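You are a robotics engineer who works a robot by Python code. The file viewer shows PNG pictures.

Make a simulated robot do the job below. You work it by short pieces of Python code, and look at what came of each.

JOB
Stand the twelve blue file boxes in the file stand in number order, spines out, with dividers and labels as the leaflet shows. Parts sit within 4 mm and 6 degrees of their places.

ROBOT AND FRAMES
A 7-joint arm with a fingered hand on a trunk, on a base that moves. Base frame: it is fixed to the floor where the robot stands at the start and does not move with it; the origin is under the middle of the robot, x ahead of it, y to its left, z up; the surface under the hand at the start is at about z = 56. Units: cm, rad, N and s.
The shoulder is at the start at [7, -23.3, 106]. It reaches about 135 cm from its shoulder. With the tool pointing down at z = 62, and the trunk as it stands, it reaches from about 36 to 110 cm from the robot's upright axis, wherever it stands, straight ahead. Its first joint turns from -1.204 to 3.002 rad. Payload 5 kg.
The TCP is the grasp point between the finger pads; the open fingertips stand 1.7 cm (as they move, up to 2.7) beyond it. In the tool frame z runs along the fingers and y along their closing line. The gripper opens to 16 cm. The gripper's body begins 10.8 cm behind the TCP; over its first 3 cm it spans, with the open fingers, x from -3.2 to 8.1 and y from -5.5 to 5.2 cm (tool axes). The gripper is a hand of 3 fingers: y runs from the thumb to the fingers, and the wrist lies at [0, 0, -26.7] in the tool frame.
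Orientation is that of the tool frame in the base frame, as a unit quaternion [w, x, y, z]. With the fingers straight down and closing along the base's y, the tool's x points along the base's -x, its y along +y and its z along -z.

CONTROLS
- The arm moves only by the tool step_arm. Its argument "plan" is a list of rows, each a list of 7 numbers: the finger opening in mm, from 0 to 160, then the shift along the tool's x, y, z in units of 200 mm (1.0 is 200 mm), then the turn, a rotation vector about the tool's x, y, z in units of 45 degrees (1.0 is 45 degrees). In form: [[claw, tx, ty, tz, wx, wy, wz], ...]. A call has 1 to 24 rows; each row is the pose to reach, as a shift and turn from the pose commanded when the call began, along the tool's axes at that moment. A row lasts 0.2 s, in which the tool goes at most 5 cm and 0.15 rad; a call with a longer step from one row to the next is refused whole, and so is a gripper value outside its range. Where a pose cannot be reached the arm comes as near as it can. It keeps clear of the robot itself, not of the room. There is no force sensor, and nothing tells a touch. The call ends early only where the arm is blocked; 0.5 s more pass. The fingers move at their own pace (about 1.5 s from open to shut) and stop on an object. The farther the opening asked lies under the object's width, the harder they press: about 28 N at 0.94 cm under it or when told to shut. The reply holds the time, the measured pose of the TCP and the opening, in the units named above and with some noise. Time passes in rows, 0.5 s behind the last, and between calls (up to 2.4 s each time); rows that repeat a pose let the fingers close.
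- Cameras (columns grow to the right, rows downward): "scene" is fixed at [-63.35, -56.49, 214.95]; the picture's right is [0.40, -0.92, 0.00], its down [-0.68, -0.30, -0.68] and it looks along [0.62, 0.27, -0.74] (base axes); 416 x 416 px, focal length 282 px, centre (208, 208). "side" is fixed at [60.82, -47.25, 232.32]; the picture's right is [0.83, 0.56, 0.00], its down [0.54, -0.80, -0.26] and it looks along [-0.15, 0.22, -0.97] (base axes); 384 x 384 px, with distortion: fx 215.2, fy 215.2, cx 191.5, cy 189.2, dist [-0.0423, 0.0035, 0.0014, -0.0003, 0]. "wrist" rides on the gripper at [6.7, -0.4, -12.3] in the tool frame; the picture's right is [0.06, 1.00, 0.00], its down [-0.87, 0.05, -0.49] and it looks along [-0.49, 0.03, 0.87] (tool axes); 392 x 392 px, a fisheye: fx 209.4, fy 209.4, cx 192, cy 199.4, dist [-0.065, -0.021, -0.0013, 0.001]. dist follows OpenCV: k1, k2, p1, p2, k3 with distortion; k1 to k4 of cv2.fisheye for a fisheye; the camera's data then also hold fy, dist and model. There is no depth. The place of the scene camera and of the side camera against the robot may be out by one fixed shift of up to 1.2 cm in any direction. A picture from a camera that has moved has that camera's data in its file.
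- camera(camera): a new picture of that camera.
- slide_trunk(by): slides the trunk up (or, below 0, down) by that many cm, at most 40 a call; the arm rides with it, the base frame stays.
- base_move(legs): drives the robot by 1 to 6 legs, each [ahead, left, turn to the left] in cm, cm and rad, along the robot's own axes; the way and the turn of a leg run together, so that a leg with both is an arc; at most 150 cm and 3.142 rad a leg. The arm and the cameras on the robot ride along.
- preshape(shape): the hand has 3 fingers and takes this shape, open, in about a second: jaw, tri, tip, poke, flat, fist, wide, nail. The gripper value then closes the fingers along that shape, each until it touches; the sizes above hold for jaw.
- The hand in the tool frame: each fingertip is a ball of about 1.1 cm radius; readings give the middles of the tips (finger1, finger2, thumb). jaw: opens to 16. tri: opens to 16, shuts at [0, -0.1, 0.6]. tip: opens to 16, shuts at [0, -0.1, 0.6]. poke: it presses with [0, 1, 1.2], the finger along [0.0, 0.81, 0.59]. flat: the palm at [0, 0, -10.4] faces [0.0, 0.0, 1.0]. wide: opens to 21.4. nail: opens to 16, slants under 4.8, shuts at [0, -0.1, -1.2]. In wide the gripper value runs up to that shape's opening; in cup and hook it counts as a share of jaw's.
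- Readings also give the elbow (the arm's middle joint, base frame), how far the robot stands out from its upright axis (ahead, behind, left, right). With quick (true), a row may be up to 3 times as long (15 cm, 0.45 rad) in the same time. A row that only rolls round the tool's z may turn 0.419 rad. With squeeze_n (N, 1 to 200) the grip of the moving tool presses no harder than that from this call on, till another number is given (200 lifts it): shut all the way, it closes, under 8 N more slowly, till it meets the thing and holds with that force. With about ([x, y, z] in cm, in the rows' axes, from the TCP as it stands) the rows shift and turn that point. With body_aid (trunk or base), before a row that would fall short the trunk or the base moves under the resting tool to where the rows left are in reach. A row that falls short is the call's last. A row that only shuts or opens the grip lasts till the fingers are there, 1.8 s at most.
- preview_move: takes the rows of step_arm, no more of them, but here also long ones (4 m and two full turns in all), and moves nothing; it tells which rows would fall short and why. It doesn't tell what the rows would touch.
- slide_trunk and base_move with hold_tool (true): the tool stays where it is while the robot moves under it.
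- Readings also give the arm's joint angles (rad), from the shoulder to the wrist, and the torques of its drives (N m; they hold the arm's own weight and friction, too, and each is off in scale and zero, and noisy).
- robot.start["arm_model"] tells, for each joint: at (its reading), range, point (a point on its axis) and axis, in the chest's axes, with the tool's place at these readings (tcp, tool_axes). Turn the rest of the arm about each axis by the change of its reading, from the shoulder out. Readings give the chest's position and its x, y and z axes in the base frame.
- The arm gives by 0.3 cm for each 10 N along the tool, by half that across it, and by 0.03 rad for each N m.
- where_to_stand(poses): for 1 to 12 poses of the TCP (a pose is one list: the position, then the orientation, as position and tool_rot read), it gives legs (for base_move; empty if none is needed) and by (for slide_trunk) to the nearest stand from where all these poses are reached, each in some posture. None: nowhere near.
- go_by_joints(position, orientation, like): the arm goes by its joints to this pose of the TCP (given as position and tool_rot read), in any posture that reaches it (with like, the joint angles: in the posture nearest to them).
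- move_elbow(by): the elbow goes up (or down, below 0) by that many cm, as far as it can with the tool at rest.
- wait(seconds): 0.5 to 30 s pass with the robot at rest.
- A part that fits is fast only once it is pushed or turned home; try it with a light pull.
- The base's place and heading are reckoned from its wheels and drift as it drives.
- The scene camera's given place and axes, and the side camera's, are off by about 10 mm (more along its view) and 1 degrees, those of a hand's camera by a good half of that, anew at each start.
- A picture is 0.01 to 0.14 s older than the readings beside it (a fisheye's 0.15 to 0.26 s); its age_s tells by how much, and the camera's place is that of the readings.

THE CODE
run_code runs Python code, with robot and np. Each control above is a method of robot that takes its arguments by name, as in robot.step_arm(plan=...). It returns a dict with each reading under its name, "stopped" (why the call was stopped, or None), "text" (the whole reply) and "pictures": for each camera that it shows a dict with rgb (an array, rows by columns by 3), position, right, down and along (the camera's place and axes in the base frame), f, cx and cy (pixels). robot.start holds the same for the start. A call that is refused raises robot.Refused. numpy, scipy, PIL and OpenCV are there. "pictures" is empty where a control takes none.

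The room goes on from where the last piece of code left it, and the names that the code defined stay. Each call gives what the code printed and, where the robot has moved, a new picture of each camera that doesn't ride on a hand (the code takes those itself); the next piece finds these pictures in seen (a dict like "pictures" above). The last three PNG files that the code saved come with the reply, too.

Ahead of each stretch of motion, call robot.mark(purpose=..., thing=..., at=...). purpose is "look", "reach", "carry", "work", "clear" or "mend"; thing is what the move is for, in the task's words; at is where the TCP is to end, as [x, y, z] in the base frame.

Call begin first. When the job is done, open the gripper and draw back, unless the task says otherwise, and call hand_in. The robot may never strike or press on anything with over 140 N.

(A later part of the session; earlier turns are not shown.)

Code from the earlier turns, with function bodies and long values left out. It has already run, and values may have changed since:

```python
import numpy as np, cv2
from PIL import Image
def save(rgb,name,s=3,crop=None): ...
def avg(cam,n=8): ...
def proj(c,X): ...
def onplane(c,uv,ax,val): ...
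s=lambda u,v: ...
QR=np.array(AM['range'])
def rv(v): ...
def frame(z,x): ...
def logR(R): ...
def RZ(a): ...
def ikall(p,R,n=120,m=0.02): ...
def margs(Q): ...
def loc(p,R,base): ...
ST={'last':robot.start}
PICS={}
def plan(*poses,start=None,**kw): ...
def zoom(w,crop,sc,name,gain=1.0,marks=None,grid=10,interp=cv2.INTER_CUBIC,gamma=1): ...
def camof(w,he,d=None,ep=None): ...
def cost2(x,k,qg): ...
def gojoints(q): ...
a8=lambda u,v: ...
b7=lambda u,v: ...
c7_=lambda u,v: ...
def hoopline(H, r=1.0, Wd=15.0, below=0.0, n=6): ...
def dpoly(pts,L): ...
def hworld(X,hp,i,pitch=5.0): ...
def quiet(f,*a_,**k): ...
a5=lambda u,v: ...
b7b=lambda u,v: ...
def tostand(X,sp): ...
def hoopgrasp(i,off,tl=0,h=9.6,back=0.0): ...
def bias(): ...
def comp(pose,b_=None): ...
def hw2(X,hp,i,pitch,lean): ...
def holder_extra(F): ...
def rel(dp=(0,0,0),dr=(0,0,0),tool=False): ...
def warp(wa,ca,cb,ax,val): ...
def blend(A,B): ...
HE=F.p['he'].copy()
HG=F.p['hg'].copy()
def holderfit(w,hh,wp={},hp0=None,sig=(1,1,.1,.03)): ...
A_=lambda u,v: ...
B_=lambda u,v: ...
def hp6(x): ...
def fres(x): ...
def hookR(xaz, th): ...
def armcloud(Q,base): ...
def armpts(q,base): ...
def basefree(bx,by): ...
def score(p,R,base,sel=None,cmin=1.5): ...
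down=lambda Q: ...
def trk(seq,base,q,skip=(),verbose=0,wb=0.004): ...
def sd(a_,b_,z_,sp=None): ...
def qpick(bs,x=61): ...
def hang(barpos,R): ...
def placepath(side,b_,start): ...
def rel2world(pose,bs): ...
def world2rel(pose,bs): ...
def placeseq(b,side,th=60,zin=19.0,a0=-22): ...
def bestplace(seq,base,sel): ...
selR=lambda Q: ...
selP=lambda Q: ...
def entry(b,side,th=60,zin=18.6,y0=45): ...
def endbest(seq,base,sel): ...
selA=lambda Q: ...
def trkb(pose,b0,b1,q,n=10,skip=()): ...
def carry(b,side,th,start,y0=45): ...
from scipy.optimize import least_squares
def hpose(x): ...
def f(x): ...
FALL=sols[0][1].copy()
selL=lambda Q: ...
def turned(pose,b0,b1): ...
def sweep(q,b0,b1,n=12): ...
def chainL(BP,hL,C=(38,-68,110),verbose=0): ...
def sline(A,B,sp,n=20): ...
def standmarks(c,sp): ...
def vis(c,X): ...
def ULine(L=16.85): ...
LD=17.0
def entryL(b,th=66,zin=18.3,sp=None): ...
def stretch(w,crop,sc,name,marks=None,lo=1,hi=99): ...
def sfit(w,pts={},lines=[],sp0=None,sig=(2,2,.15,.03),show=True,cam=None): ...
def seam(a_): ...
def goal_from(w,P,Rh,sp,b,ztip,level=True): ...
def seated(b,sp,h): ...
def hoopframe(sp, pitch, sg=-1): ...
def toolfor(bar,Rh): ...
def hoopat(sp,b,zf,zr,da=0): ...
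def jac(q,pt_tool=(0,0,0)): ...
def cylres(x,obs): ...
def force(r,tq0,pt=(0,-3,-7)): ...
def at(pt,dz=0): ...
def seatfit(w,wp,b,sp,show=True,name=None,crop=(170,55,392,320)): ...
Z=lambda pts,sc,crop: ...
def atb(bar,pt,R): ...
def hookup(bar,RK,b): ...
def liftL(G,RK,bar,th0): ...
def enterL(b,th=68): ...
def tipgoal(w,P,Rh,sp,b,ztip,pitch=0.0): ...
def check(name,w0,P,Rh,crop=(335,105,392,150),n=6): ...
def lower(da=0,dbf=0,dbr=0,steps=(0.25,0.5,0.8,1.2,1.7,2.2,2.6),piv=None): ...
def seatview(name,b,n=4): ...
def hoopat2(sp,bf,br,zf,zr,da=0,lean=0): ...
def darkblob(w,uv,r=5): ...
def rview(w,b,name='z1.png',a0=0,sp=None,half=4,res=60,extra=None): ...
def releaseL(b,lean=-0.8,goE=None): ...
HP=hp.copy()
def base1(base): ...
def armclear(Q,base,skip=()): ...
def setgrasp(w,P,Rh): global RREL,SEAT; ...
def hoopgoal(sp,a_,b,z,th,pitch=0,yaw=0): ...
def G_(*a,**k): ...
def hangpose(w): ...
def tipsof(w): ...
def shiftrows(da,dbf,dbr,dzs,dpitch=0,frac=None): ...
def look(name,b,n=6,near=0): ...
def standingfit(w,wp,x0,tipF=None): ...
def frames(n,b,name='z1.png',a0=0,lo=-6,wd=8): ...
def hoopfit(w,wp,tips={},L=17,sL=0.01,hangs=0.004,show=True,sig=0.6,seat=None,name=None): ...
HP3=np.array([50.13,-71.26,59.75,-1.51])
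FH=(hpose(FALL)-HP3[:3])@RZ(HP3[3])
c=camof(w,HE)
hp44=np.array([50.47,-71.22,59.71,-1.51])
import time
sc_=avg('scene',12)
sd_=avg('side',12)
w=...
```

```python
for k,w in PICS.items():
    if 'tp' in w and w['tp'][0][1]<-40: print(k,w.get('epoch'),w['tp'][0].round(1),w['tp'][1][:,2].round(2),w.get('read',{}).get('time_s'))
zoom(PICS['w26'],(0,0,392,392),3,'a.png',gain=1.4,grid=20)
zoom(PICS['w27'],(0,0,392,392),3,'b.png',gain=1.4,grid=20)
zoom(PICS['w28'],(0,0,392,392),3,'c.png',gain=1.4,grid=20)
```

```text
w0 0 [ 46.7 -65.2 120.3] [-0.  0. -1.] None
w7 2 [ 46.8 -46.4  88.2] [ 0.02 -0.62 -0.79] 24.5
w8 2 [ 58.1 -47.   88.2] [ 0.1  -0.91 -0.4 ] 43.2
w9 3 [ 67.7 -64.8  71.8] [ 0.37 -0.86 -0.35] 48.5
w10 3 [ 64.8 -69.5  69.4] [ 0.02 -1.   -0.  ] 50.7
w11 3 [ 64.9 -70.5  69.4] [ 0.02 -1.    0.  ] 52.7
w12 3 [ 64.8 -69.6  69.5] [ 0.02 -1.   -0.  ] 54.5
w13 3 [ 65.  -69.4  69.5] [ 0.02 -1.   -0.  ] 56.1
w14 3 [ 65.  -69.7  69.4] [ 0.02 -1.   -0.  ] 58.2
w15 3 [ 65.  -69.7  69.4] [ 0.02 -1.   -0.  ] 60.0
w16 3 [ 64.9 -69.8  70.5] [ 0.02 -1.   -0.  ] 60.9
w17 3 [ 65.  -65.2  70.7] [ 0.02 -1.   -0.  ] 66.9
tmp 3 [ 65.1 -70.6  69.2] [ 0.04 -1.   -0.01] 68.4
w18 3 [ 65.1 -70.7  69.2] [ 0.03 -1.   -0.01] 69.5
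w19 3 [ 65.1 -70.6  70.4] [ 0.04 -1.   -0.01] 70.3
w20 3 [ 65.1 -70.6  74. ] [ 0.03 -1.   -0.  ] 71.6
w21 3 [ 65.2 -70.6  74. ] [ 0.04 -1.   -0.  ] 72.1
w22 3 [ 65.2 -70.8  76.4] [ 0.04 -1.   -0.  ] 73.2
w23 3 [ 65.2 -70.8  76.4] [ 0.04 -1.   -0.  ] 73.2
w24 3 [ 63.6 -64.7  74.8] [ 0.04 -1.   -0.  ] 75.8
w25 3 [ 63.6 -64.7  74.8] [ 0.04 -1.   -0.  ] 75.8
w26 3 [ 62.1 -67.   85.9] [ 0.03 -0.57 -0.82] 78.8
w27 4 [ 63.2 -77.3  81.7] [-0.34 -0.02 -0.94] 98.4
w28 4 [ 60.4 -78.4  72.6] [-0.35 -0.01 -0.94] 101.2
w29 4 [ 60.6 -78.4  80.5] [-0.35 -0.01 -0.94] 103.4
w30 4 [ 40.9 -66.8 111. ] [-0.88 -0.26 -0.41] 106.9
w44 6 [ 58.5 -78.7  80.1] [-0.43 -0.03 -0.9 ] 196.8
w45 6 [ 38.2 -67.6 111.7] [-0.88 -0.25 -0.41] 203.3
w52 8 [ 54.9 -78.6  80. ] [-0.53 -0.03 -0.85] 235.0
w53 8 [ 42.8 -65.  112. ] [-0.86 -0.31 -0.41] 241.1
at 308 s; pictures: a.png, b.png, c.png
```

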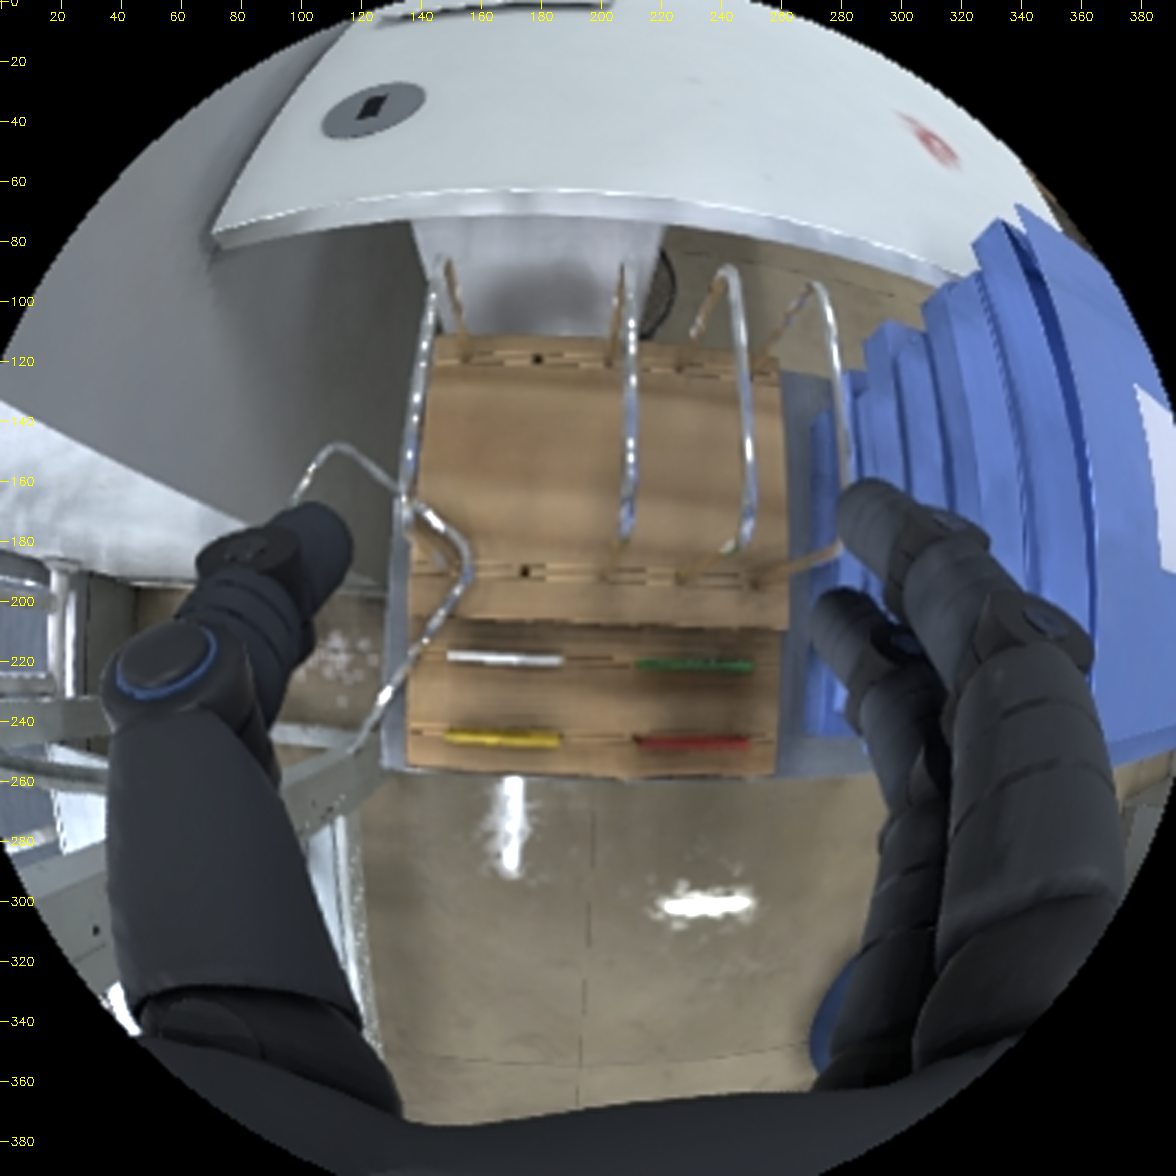

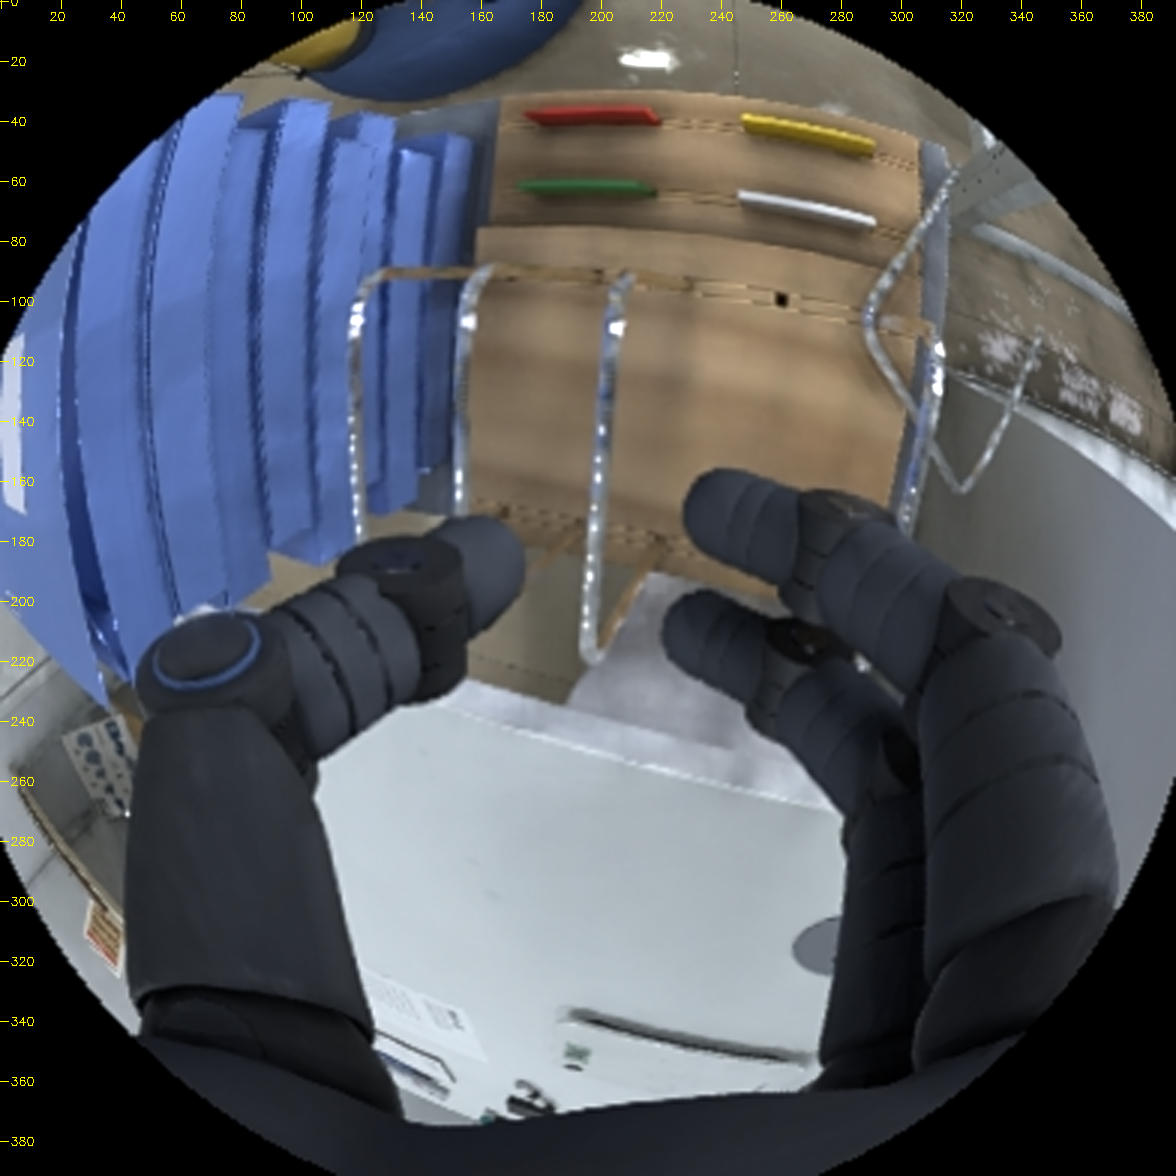

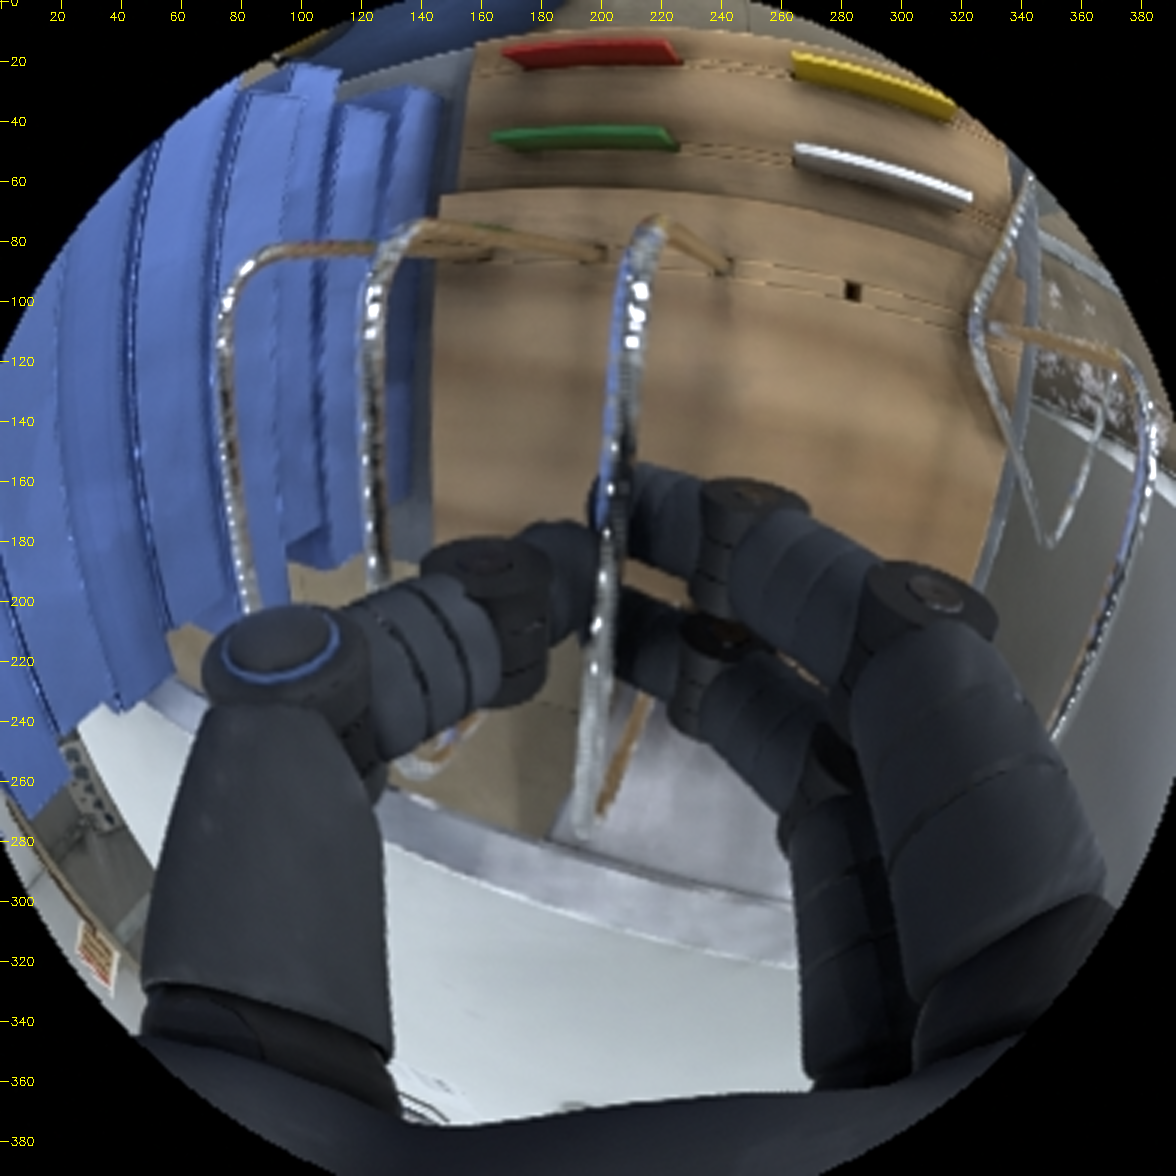

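```python
zoom(PICS['w26'],(80,100,280,270),6,'a.png',gain=1.4,grid=10)
zoom(PICS['w27'],(220,40,392,210),7,'b.png',gain=1.6,grid=10)
zoom(PICS['w52'],(0,0,392,392),3,'c.png',gain=1.6,grid=20)
print(HG,HE,HP)
```

```text
[14.25  2.    5.01] [-0.44 -0.49  0.58 -0.01 -0.    0.  ] [ 51.39 -70.55  59.74  -1.49]
at 308 s; pictures: a.png, b.png, c.png
```

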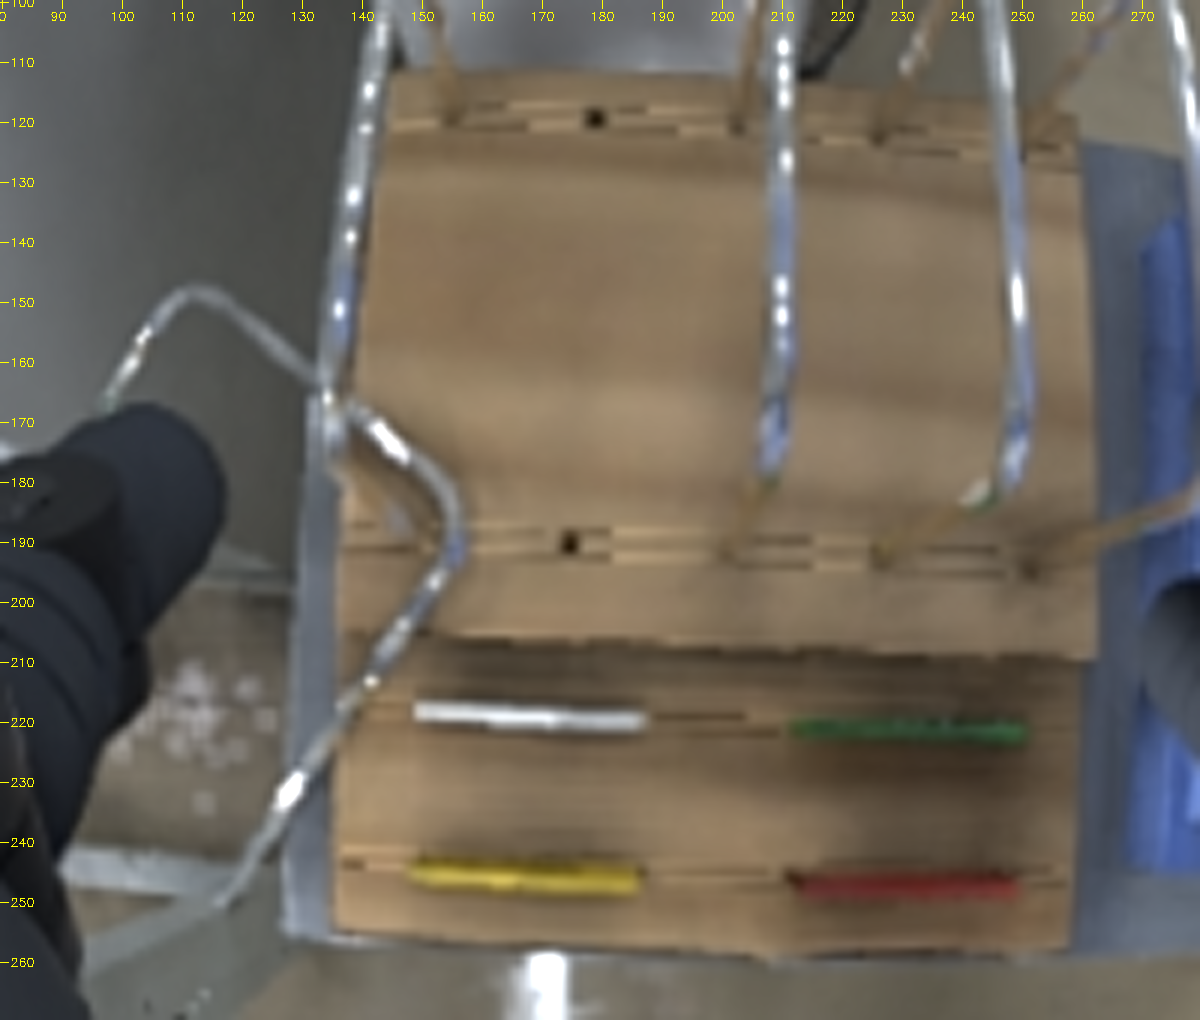

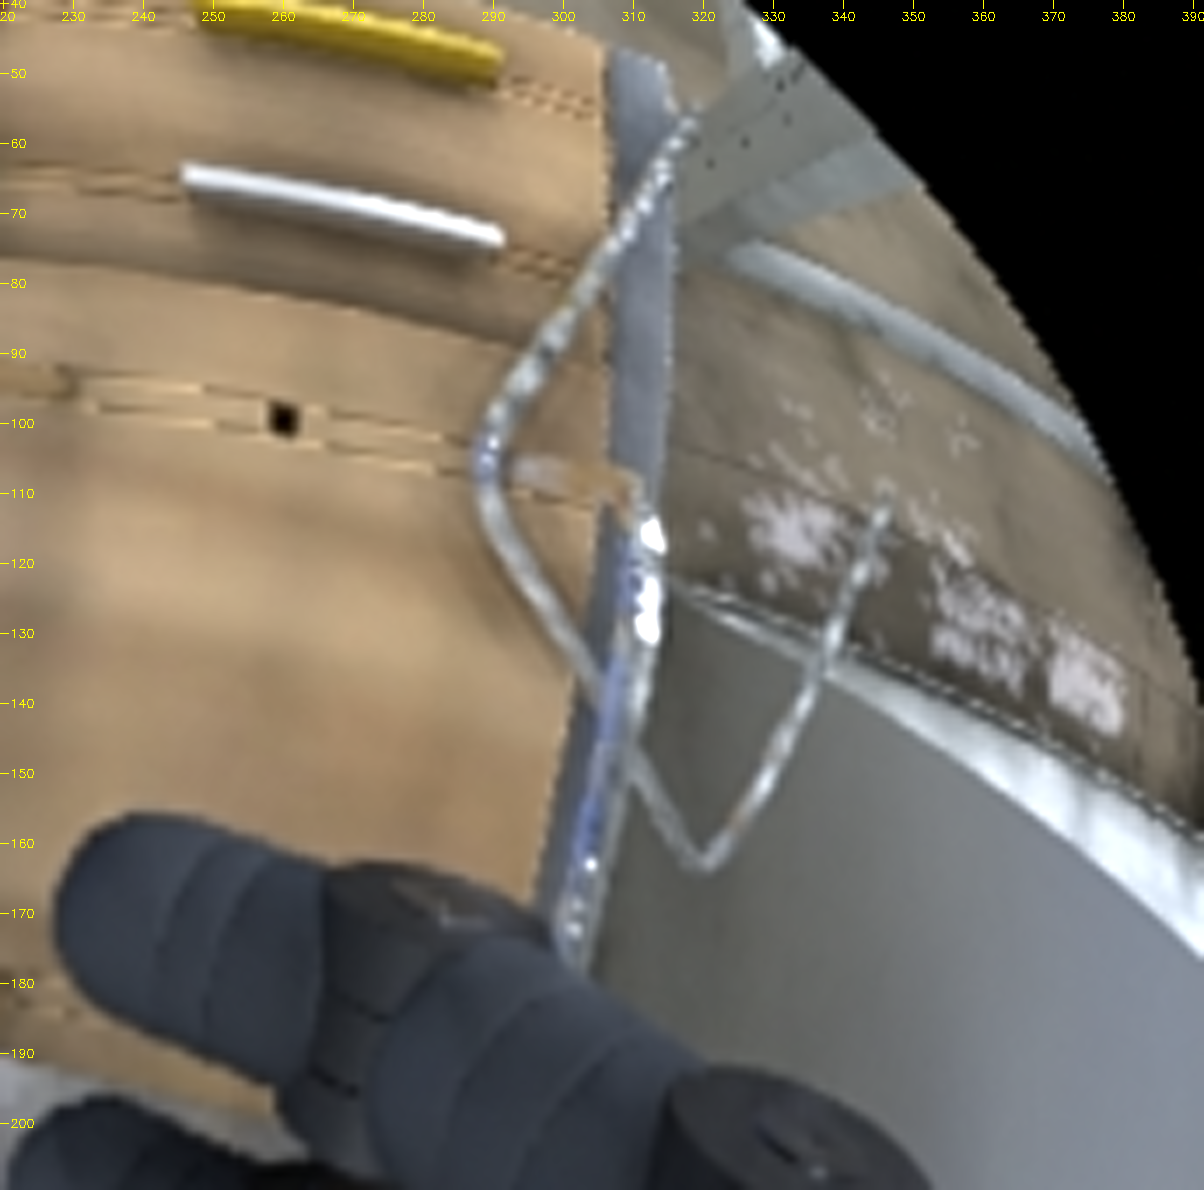

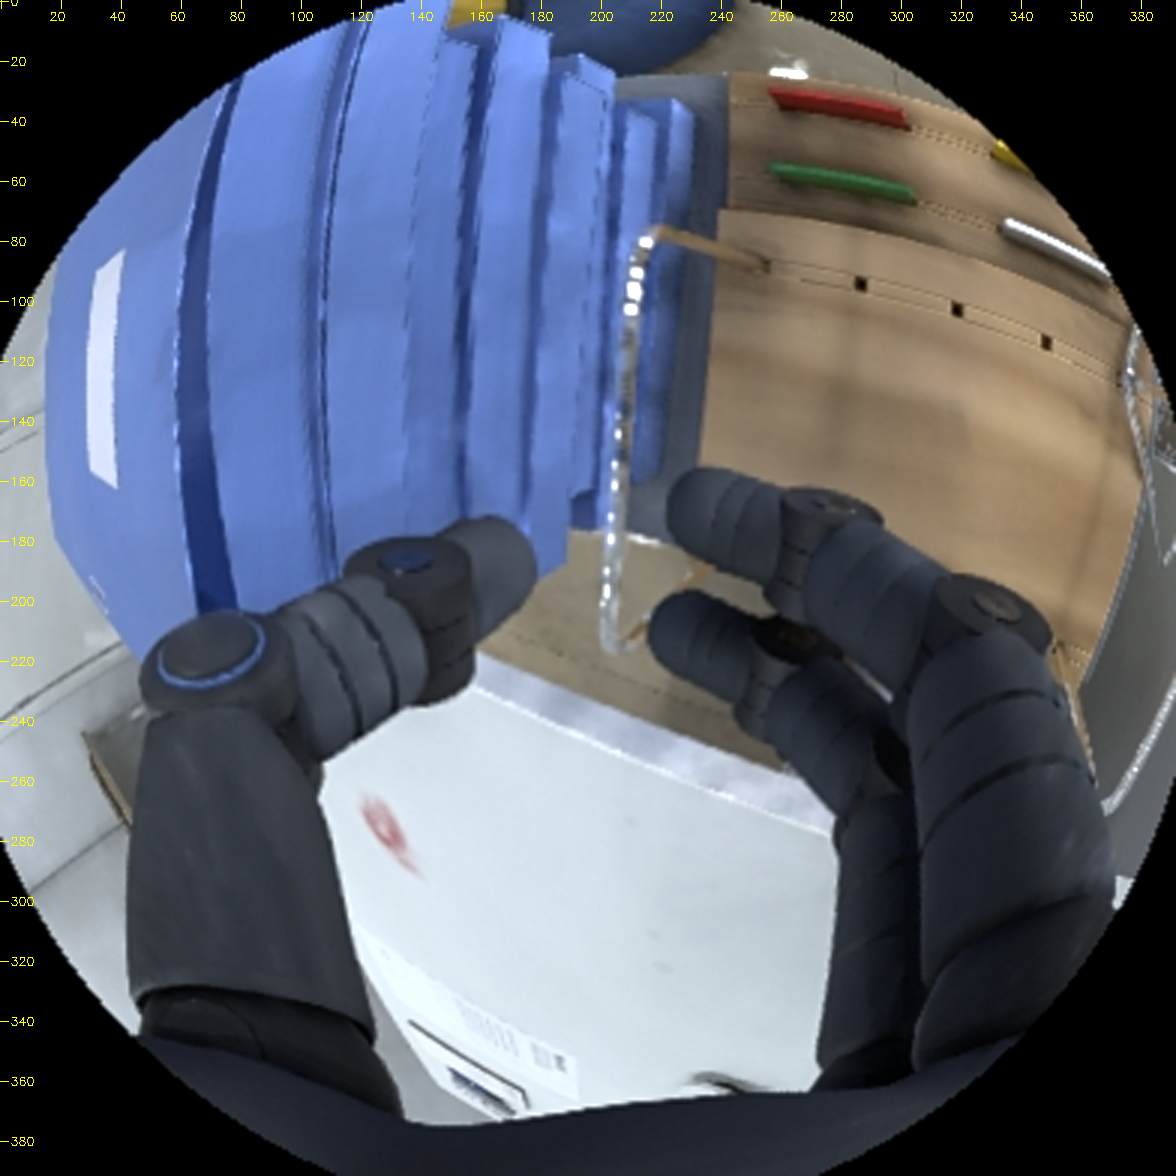

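```python
V_={'w26':dict(h={('F',3):(174.5,190),('B',3):(178.8,119),('F',2):(200.8,192),('B',2):(202.5,120.8),('F',1):(226.5,192.5),('B',1):(226,122.3),('F',0):(251.5,194.5),('B',4):(155,119)},
  p=Z([(250,865),(290,793),(345,715),(400,632),(440,578),(456,535),(448,488),(420,460),(385,435),(350,405),(300,365),(250,322),(205,293),(175,300),(150,330),(132,362),(110,400)],6,(80,100)),t={0:Z([(222,903)],6,(80,100))[0]}),
 'w27':dict(h={('F',3):(260,99.3),('F',2):(229,94.5),('B',0):(167.7,170.5),('B',1):(191.7,177.5),('B',2):(219.5,185.5)},
  p=Z([(660,178),(625,230),(590,285),(555,335),(520,382),(495,420),(488,470),(497,525),(530,590),(570,650),(655,795),(685,850),(705,865),(735,825),(770,768),(810,690),(840,625),(870,545)],7,(220,40)),t={0:Z([(688,122)],7,(220,40))[0],-1:Z([(885,505)],7,(220,40))[0]}),
 'w28':dict(h={('F',3):(283.5,96.5),('F',2):(241.3,88.7),('F',1):(199,83.7),('F',0):(162.5,84.7)},
  p=Z([(1015,215),(1000,250),(985,285),(975,320),(985,385),(1005,435),(1020,470),(1040,520),(1050,545),(1075,495),(1092,440)],3,(0,0)),t={0:s(1031,175)}),
 'w44':dict(h={('F',3):s(915,305),('F',2):s(820,282),('F',1):s(724,264),('B',0):s(577,513)},
  p=Z([(1040,250),(1020,295),(1008,335),(1015,380),(1035,425),(1055,480),(1072,518),(1083,495)],3,(0,0)),t={0:s(1058,207)})}
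names=list(V_)
def fallres(x):
    Rf=rv(x[3:6]); U=ULine(LD)@Rf.T+x[:3]; out=[]
    for i,k in enumerate(names):
        hp=x[6+4*i:10+4*i]; c=camof(PICS[k],HE); v=V_[k]
        X=np.vstack([hworld([0 if kk[0]=='F' else 15,0,0],hp,kk[1]) for kk in v['h']])
        out.append(((proj(c,X)-np.array(list(v['h'].values())))/.6).ravel())
        Up=proj(c,hworld(U,hp,4)); out.append(dpoly(v['p'],Up)/.8)
        for j,uv in v['t'].items(): out.append((Up[j]-uv)/1.5)
        out.append((hp-[50.8,-71,59.74,-1.5])/[1.5,1.5,.15,.03])
    return np.concatenate(out)
Rinit=frame([0.85,-0.5,0.2],[0.55,0.83,-0.1])
x0=np.r_[4,4,0,logR(Rinit),np.tile([50.5,-71,59.74,-1.5],4)]
o=least_squares(fallres,x0,loss='soft_l1'); print('rms',np.sqrt((o.fun**2).mean())); print(o.x[6:].reshape(4,4))
FALLH=(o.x[:3].copy(),rv(o.x[3:6]))
U=ULine(LD)@FALLH[1].T+FALLH[0]
print('in holder-4 frame',U[[0,9,12,14,18,23,25,28,-1]].round(1))
print('world',hworld(U,HP,4)[[0,9,12,14,18,23,25,28,-1]].round(1)); print('normal',FALLH[1][:,1],'com',hworld(U.mean(0),HP,4))
ims=[]
for i,k in enumerate(names):
    c=camof(PICS[k],HE); hp=o.x[6+4*i:10+4*i]; cr=(60,110,230,280) if i==0 else (222,40,392,210)
    ims.append(zoom(PICS[k],cr,3.5,None,gain=1.5,grid=0,marks=[(proj(c,hworld(U,hp,4)),(0,255,0),1),(proj(c,hworld(hoopline(HG[0],HG[1]),hp,4)),(255,0,0),1)]))
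Image.fromarray(np.vstack([np.hstack(ims[:2]),np.hstack(ims[2:])])).save('a.png')
```

```text
rms 3.581846935409622
[[ 50.21 -71.27  59.86  -1.51]
 [ 50.1  -71.63  59.76  -1.5 ]
 [ 50.26 -71.59  59.69  -1.5 ]
 [ 50.48 -71.23  59.7   -1.51]]
in holder-4 frame [[-12.7   6.2  -5.7]
 [ -1.   -0.2   1.2]
 [  0.8  -0.3   1.6]
 [  1.8   0.3   1.3]
 [  4.8   3.4  -0.9]
 [  8.6   7.3  -3.7]
 [  9.    8.3  -4.4]
 [  8.3   9.5  -5.5]
 [ -3.4  15.9 -12.4]]
world [[ 76.5 -55.7  54.1]
 [ 71.1 -67.9  61. ]
 [ 71.1 -69.7  61.4]
 [ 71.7 -70.7  61. ]
 [ 75.1 -73.4  58.8]
 [ 79.3 -76.9  56.1]
 [ 80.3 -77.2  55.4]
 [ 81.5 -76.4  54.2]
 [ 86.9 -64.2  47.3]]
normal [-0.1   0.63  0.77] com [[ 77.4  -69.6   56.17]]
at 308 s; pictures: a.png
```

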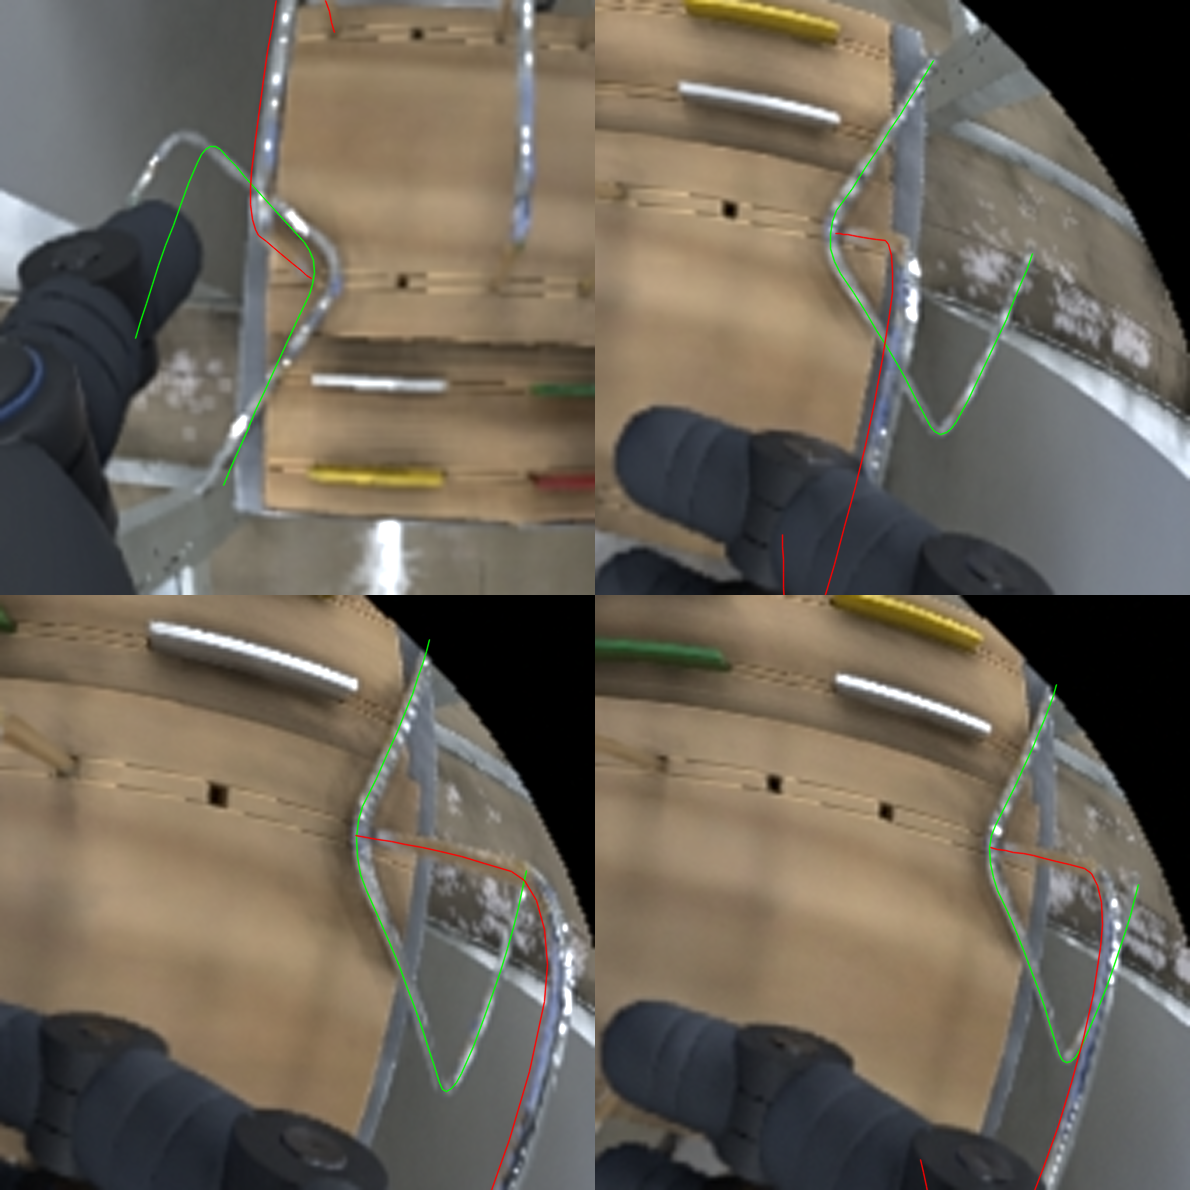

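```python
names=['w27','w28','w44']
x0=np.r_[o.x[:6],o.x[10:]]
def fallres2(x):
    Rf=rv(x[3:6]); U=ULine(LD)@Rf.T+x[:3]
    # wire passes round the peg at 0.55 cm
    d=np.linalg.norm(dense_(U)[:,:2],axis=1).min()
    return np.r_[fallres(x),(d-0.56)/0.05]
def dense_(U): return np.vstack([U[i]+np.linspace(0,1,8)[:,None]*(U[i+1]-U[i]) for i in range(len(U)-1)])
o=least_squares(fallres2,x0,loss='soft_l1'); print('rms',np.sqrt((o.fun**2).mean())); print(o.x[6:].reshape(-1,4))
FALLH=(o.x[:3].copy(),rv(o.x[3:6]))
U=ULine(LD)@FALLH[1].T+FALLH[0]
print('in holder-4 frame',U[[0,9,12,14,18,23,25,28,-1]].round(1))
print('world',hworld(U,HP,4)[[0,9,12,14,18,23,25,28,-1]].round(1)); print('normal',FALLH[1][:,1],'com',hworld(dense_(U).mean(0),HP,4))
c=camof(PICS['w27'],HE); hp=o.x[6:10]
def toH(X,hp,i=4): return (np.atleast_2d(X)-hp[:3])@RZ(hp[3])-[0,5*i,0]
print('block edge',toH(onplane(c,Z([(608,380),(598,520),(560,780),(545,870)],7,(220,40)),2,hp[2]),hp))
print('front step',toH(onplane(c,Z([(608,352),(400,310),(0,258)],7,(220,40)),2,hp[2]),hp))
print('label deck edge',toH(onplane(c,Z([(608,50),(608,280)],7,(220,40)),2,hp[2]-1.35),hp))
print('trolley edge',toH(onplane(c,Z([(665,65),(672,300),(668,480)],7,(220,40)),2,56),hp))
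c=camof(PICS['w26'],HE); hp=np.array([50.21,-71.27,59.8,-1.51])
print('block corners',toH(onplane(c,Z([(392,72),(1078,115),(1097,655),(338,632)],6,(80,100)),2,hp[2]),hp))
print('white label',toH(onplane(c,Z([(415,710),(645,720)],6,(80,100)),2,61.3),hp),'yellow',toH(onplane(c,Z([(410,870),(638,878)],6,(80,100)),2,61.3),hp))
print('green label',toH(onplane(c,Z([(793,728),(1025,733)],6,(80,100)),2,61.3),hp))
```

```text
rms 2.150995259828846
[[ 50.18 -71.6   59.85  -1.5 ]
 [ 50.27 -71.57  59.75  -1.5 ]
 [ 50.49 -71.21  59.74  -1.51]]
in holder-4 frame [[-12.8   6.1  -5.5]
 [ -1.1  -0.3   1.6]
 [  0.6  -0.4   2. ]
 [  1.7   0.2   1.6]
 [  4.7   3.3  -0.6]
 [  8.5   7.1  -3.5]
 [  8.9   8.   -4.2]
 [  8.2   9.2  -5.3]
 [ -3.5  15.6 -12.4]]
world [[ 76.3 -55.7  54.3]
 [ 71.  -67.8  61.3]
 [ 71.  -69.6  61.7]
 [ 71.6 -70.6  61.3]
 [ 75.  -73.3  59.1]
 [ 79.1 -76.8  56.3]
 [ 80.1 -77.2  55.6]
 [ 81.2 -76.3  54.4]
 [ 86.5 -64.2  47.4]]
normal [-0.1   0.65  0.75] com [[ 77.1  -69.78  56.55]]
block edge [[-2.89  2.44  0.  ]
 [ 0.55  2.51  0.  ]
 [ 6.83  2.58  0.  ]
 [ 9.04  2.68  0.  ]]
front step [[ -3.59   2.4    0.  ]
 [ -3.25  -2.55   0.  ]
 [ -3.05 -11.64   0.  ]]
label deck edge [[-12.65   2.77  -1.35]
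 [ -5.67   2.59  -1.35]]
trolley edge [[-13.81   4.98  -3.85]
 [ -6.16   4.91  -3.85]
 [ -1.09   5.11  -3.85]]
block corners [[ 16.92   2.45   0.  ]
 [ 17.05 -22.66   0.  ]
 [ -2.85 -22.55   0.  ]
 [ -3.1    2.29   0.  ]]
white label [[-5.43 -0.62  1.5 ]
 [-5.4  -7.62  1.5 ]] yellow [[-10.36  -0.62   1.5 ]
 [-10.22  -7.59   1.5 ]]
green label [[ -5.48 -12.1    1.5 ]
 [ -5.47 -19.53   1.5 ]]
at 308 s; pictures: none, as the robot has not moved
```

```python
print(ST['last']['text'])
seen_=set()
for k,w in PICS.items():
    r=w.get('read')
    if not r: continue
    key=[kk for kk in r if 'tip' in kk.lower() or 'finger' in kk.lower() or 'thumb' in kk.lower()]
    op=round(r['opening'])//4
    if op in seen_: continue
    seen_.add(op); p,R=w['tool']
    try: print(k,r['opening'],[((np.array(r[kk],float)-p)@R).round(2) for kk in key])
    except Exception as ex: print(k,r['opening'],key,[r[kk] for kk in key])
print(QR)
```

```text
time_s: 307.6
position: [64.19, 17.28, 111.34]
tool_rot: [0.021, -0.035, 0.839, -0.542]
opening: 3.1
shape: jaw
fingertips: [[1.53, 2.68, 0.62], [-1.53, 2.65, 0.62], [0.02, -2.75, 0.46]]
joint angles: [1.778, 0.176, 0.77, 1.883, 0.803, 1.3, 1.564]
joint torques: [41.03, -7.0, -17.09, -9.02, -2.08, -0.06, -0.05]
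elbow: [21.9, 56.44, 97.71]
joints allow a turn about the tool's z of: [2.443, -4.712]
trunk travel left (down, up): [-22.7, 71.3]
robot x, y, heading: [-0.1, -9.22, 1.782]
stands out: [68.9, 28.0, 28.0, 76.9]
chest position: [-0.01, -9.03, 83.53]
chest axes: [[-0.2096, 0.9778, -0.0038], [-0.9778, -0.2096, 0.0044], [0.0035, 0.0046, 1.0]]
w1 16.0 [array([[105.5 ,  42.07,  73.35],
       [107.89,  42.83,  71.75],
       [110.7 ,  24.96,  70.13]])]
w9 2.71 [array([[-97.23,  34.01, -57.79],
       [-97.62,  36.8 , -58.88],
       [-96.15,  37.17, -54.39]])]
[[-1.15  2.97]
 [-0.4   2.57]
 [-2.57  2.57]
 [ 0.03  2.51]
 [-1.47  1.47]
 [-2.01  2.01]
 [-3.    3.  ]]
at 308 s; pictures: none, as the robot has not moved
```

```python
rows=sorted({(w['read']['shape'],round(w['read']['opening'],1),tuple(np.ravel(w['read']['fingertips']))) for k,w in PICS.items() if w.get('read')})
last=None
for r in rows:
    if last is None or r[0]!=last[0] or r[1]-last[1]>0.4: print(r[0],r[1],np.array(r[2])); last=r
def Hw(X,hp=None): return hworld(X,HP if hp is None else hp,4)[0]
XA=np.degrees(HP[3])
rake=(Hw([4,-6.5,2]),hookR(XA,0)); hov=(Hw([4,-12,24]),hookR(XA,0))
bar4=Hw([7.5,0,14.25]); RK=hookR(XA,25); G4=(bar4-RK@[0,0,-1.3],RK); L4_=(G4[0]+[0,0,8],RK)
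def pathR(b,th):
    E_=entry(b,'R',th)
    mid=hang([62,-45,108],hookR(XA+15,th))
    return [rake]+plan(hov,G4,L4_,mid,E_[0],start=rake,v=9,w=.25,ease=(False,False))+E_[1:]
S=pathR(0,62); print(len(S))
t0=time.time(); res=[]
for bx in (-20,-10,0,10,20):
  for by in (-25,-12,0):
    if basefree(bx,by)<3: continue
    for h in (0.3,0.6,0.9,1.2,1.5):
      for z in (115,128,140,152):
        B=(bx,by,h,z)
        Q=ikall(*loc(*S[-1],B),n=24,m=0.1); Q0=ikall(*loc(*S[0],B),n=24,m=0.1)
        if len(Q)==0 or len(Q0)==0: continue
        Q=Q[Q[:,1]<np.pi/2]
        if len(Q)==0: continue
        c_,k=armclear(Q,B); sc=np.minimum(c_,4)/4+np.minimum(margs(Q),.4)*2; q=Q[sc.argmax()]
        o=trk(S[::-1],B,q,skip=('trolley',))
        if o['ok']: res.append((round(min(o['m'],.3)*10+min(o['cl'][0],4),2),B,o['m'],o['cl'],q,o['q']))
res.sort(key=lambda r:-r[0]); print(time.time()-t0)
for r in res[:14]: print(r)
```

```text
jaw 0.0 [ 1.43  0.29  0.43 -1.48  0.45  0.41  0.   -0.64  0.05]
jaw 0.8 [ 1.48  1.35  0.62 -1.47  1.46  0.55  0.01 -1.47  0.38]
jaw 1.6 [ 1.48  1.76  0.62 -1.44  1.81  0.61 -0.05 -1.97  0.49]
jaw 2.7 [ 1.44  2.38  0.6  -1.54  2.33  0.62  0.02 -2.5   0.55]
jaw 3.2 [ 1.51  2.67  0.6  -1.52  2.63  0.61 -0.01 -2.72  0.37]
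jaw 15.8 [ 1.56  8.43  0.79 -1.45  8.75  0.74 -0.05 -9.1   0.61]
nail 0.0 [ 1.48  0.98 -1.11 -1.46  0.92 -1.2  -0.05 -1.2  -1.3 ]
nail 1.4 [ 1.52  1.55 -1.27 -1.52  1.72 -1.21  0.01 -1.76 -1.43]
32
4.519827127456665
(0.1, (-20, 0, 0.9, 115), 0.04, (-0.3, 'stack', 19), array([ 1.72,  0.54, -2.15,  0.38, -0.06,  0.99, -1.37]), array([ 1.6 ,  2.06, -2.06,  0.99, -1.17,  0.24, -1.78]))
at 308 s; pictures: none, as the robot has not moved
```

```python
E0=entry(0,'R',62); E1=entry(-16,'R',56)
t0=time.time(); placeok=[]
for bx in (-20,-10,0,10):
  for by in (-30,-20,-10,0,10):
    if basefree(bx,by)<3: continue
    for h in (0.6,0.9,1.2,1.5,1.8):
      for z in (116,128,140,152):
        B=(bx,by,h,z)
        Q=ikall(*loc(*E0[-1],B),n=24,m=0.1)
        if len(Q)==0: continue
        Q=Q[Q[:,1]<np.pi/2]
        if len(Q)==0: continue
        c_,k=armclear(Q,B); sc=np.minimum(c_,4)/4+np.minimum(margs(Q),.4)*2
        for sel in (Q[:,5]<0,Q[:,5]>=0):
            if not sel.any(): continue
            q=Q[sel][sc[sel].argmax()]; o=trk(E0[::-1],B,q)
            if not o['ok']: continue
            o0=trk(E0,B,o['q']); o1=trk([E0[0]]+plan(E1[0],start=E0[0],v=9,w=.25,ease=(False,False))+E1[1:],B,o['q'])
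            if o0['ok'] and o1['ok']: placeok.append((round(min(o0['m'],o1['m'],.3)*10+min(o0['cl'][0],o1['cl'][0],4),2),B,o0['m'],o0['cl'],o1['m'],o1['cl'],o['q'],o0['q']))
placeok.sort(key=lambda r:-r[0]); print(time.time()-t0,len(placeok))
for r in placeok[:22]: print(*r)
```

```text
22.79513669013977 234
4.3 (-10, -20, 1.8, 152) 0.43 (3.1, 'beam', 4) 0.35 (1.3, 'beam', 6) [ 0.51  0.03  1.21  1.88  0.1  -1.06  2.55] [ 0.77  0.87  1.76  0.53 -0.55 -1.22  2.08]
4.2 (-20, -10, 1.5, 140) 0.42 (3.1, 'beam', 4) 0.29 (1.3, 'beam', 6) [ 0.68  0.02  0.99  1.91  0.27 -1.28  2.3 ] [ 1.13  0.76  1.45  0.48 -0.21 -1.34  1.81]
4.0 (-20, 0, 1.5, 152) 0.29 (3.1, 'beam', 4) 0.27 (1.3, 'beam', 6) [ 0.82 -0.11  1.53  1.95 -0.33 -1.24  2.35] [ 0.91  0.76  1.67  0.51 -0.49 -1.37  1.92]
3.9 (-20, -10, 1.2, 128) 0.26 (3.1, 'beam', 4) 0.3 (1.3, 'beam', 6) [ 0.73  0.05  0.39  1.81  0.73 -1.37  2.24] [ 1.39  0.52  1.16  0.3  -0.02 -1.25  1.76]
3.7 (-20, -10, 1.8, 140) 0.46 (3.1, 'beam', 4) 0.24 (1.3, 'beam', 6) [ 0.65  0.23  1.41  1.96 -0.13 -1.36  2.54] [ 0.84  1.06  1.8   0.5  -0.38 -1.41  1.92]
3.7 (-10, -30, 1.8, 140) 0.36 (2.2, 'beam', 7) 0.4 (0.7, 'beam', 7) [ 0.81  0.11  1.08  1.77  0.63 -1.04  2.  ] [ 1.08  0.93  1.54  0.4  -0.05 -1.18  1.72]
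3.5 (-20, 0, 1.8, 152) 0.44 (3.1, 'beam', 4) 0.22 (1.3, 'beam', 6) [ 0.96  0.23  1.95  1.97 -0.57 -1.35  2.31] [ 0.57  1.02  2.12  0.51 -0.49 -1.44  1.87]
3.5 (0, -20, 1.8, 152) 0.32 (3.1, 'beam', 4) 0.22 (1.3, 'beam', 6) [ 0.42 -0.08  1.03  2.01  0.33 -1.04  2.49] [ 0.87  0.61  1.79  0.97 -0.74 -1.41  2.22]
3.3 (-20, 0, 1.2, 140) 0.2 (3.1, 'beam', 4) 0.2 (1.3, 'beam', 6) [ 0.54 -0.07  0.74  1.96 -0.17 -1.32  2.82] [ 1.15  0.49  1.3   0.54 -0.57 -1.38  2.14]
3.3 (-10, -10, 1.2, 140) 0.2 (3.1, 'beam', 4) 0.2 (1.3, 'beam', 6) [ 0.41  0.09  0.22  1.95  0.38 -1.27  2.83] [ 1.12  0.26  1.25  0.78 -0.61 -1.37  2.25]
3.2 (-10, -20, 1.2, 140) 0.19 (3.1, 'beam', 4) 0.19 (1.3, 'beam', 6) [ 0.65 -0.21  0.4   1.74  0.66 -1.05  2.25] [ 1.24  0.35  1.15  0.39 -0.24 -1.12  1.96]
3.1 (-10, -20, 1.5, 140) 0.18 (3.1, 'beam', 4) 0.18 (1.3, 'beam', 6) [ 0.4   0.23  0.47  1.89  0.39 -1.24  2.85] [ 1.08  0.57  1.33  0.66 -0.57 -1.28  2.25]
3.1 (-10, -20, 1.8, 140) 0.18 (3.1, 'beam', 4) 0.18 (1.3, 'beam', 6) [ 0.33  0.26  0.95  1.98  0.17 -1.29  2.87] [ 0.94  0.83  1.66  0.76 -0.57 -1.42  2.17]
3.1 (-10, -10, 1.8, 152) 0.37 (3.1, 'beam', 4) 0.18 (1.3, 'beam', 6) [ 0.64 -0.03  1.52  2.03 -0.23 -1.17  2.54] [ 0.78  0.8   1.94  0.81 -0.71 -1.47  2.12]
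3.0 (-10, -30, 1.5, 128) 0.3 (3.1, 'beam', 4) 0.19 (1.1, 'beam', 7) [ 0.82  0.11  0.46  1.67  0.99 -1.15  2.07] [ 1.37  0.65  1.18  0.33  0.01 -1.14  1.82]
3.0 (-10, -10, 1.5, 152) 0.25 (3.1, 'beam', 4) 0.17 (1.3, 'beam', 6) [ 0.45 -0.15  0.96  1.98  0.05 -1.09  2.6 ] [ 0.91  0.55  1.55  0.73 -0.79 -1.32  2.28]
2.9 (10, -20, 1.2, 152) 0.39 (3.1, 'beam', 4) 0.16 (1.3, 'beam', 6) [ 0.67  0.68 -1.    1.86  0.61 -1.34 -2.41] [ 0.73  0.56 -0.17  0.99 -0.83 -0.24 -2.61]
2.8 (-10, -30, 1.5, 116) 0.32 (3.1, 'beam', 4) 0.15 (1.3, 'beam', 6) [ 0.81  0.52  0.04  1.67  0.91 -1.51  2.63] [ 1.47  0.65  1.02  0.39 -0.05 -1.23  1.99]
2.8 (-10, -20, 1.2, 128) 0.15 (3.1, 'beam', 4) 0.15 (1.3, 'beam', 6) [ 0.66  0.25 -0.04  1.79  0.55 -1.39  2.91] [ 1.3   0.31  1.06  0.55 -0.33 -1.26  2.16]
2.7 (-20, 0, 0.9, 128) 0.14 (3.1, 'beam', 4) 0.26 (1.3, 'beam', 6) [ 0.71 -0.14  0.22  1.85  0.66 -1.41  2.26] [ 1.4   0.24  1.12  0.33 -0.04 -1.3   1.76]
2.7 (-10, -30, 1.8, 128) 0.14 (3.1, 'beam', 4) 0.14 (1.3, 'beam', 6) [ 0.41  0.54  0.65  1.83  0.42 -1.4   2.91] [ 1.15  0.92  1.34  0.54 -0.32 -1.29  2.11]
2.7 (-10, -10, 1.5, 140) 0.16 (3.1, 'beam', 4) 0.14 (1.3, 'beam', 6) [ 0.34  0.13  0.67  2.07  0.15 -1.32  2.88] [ 1.09  0.48  1.53  0.96 -0.58 -1.55  2.13]
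at 308 s; pictures: none, as the robot has not moved
```

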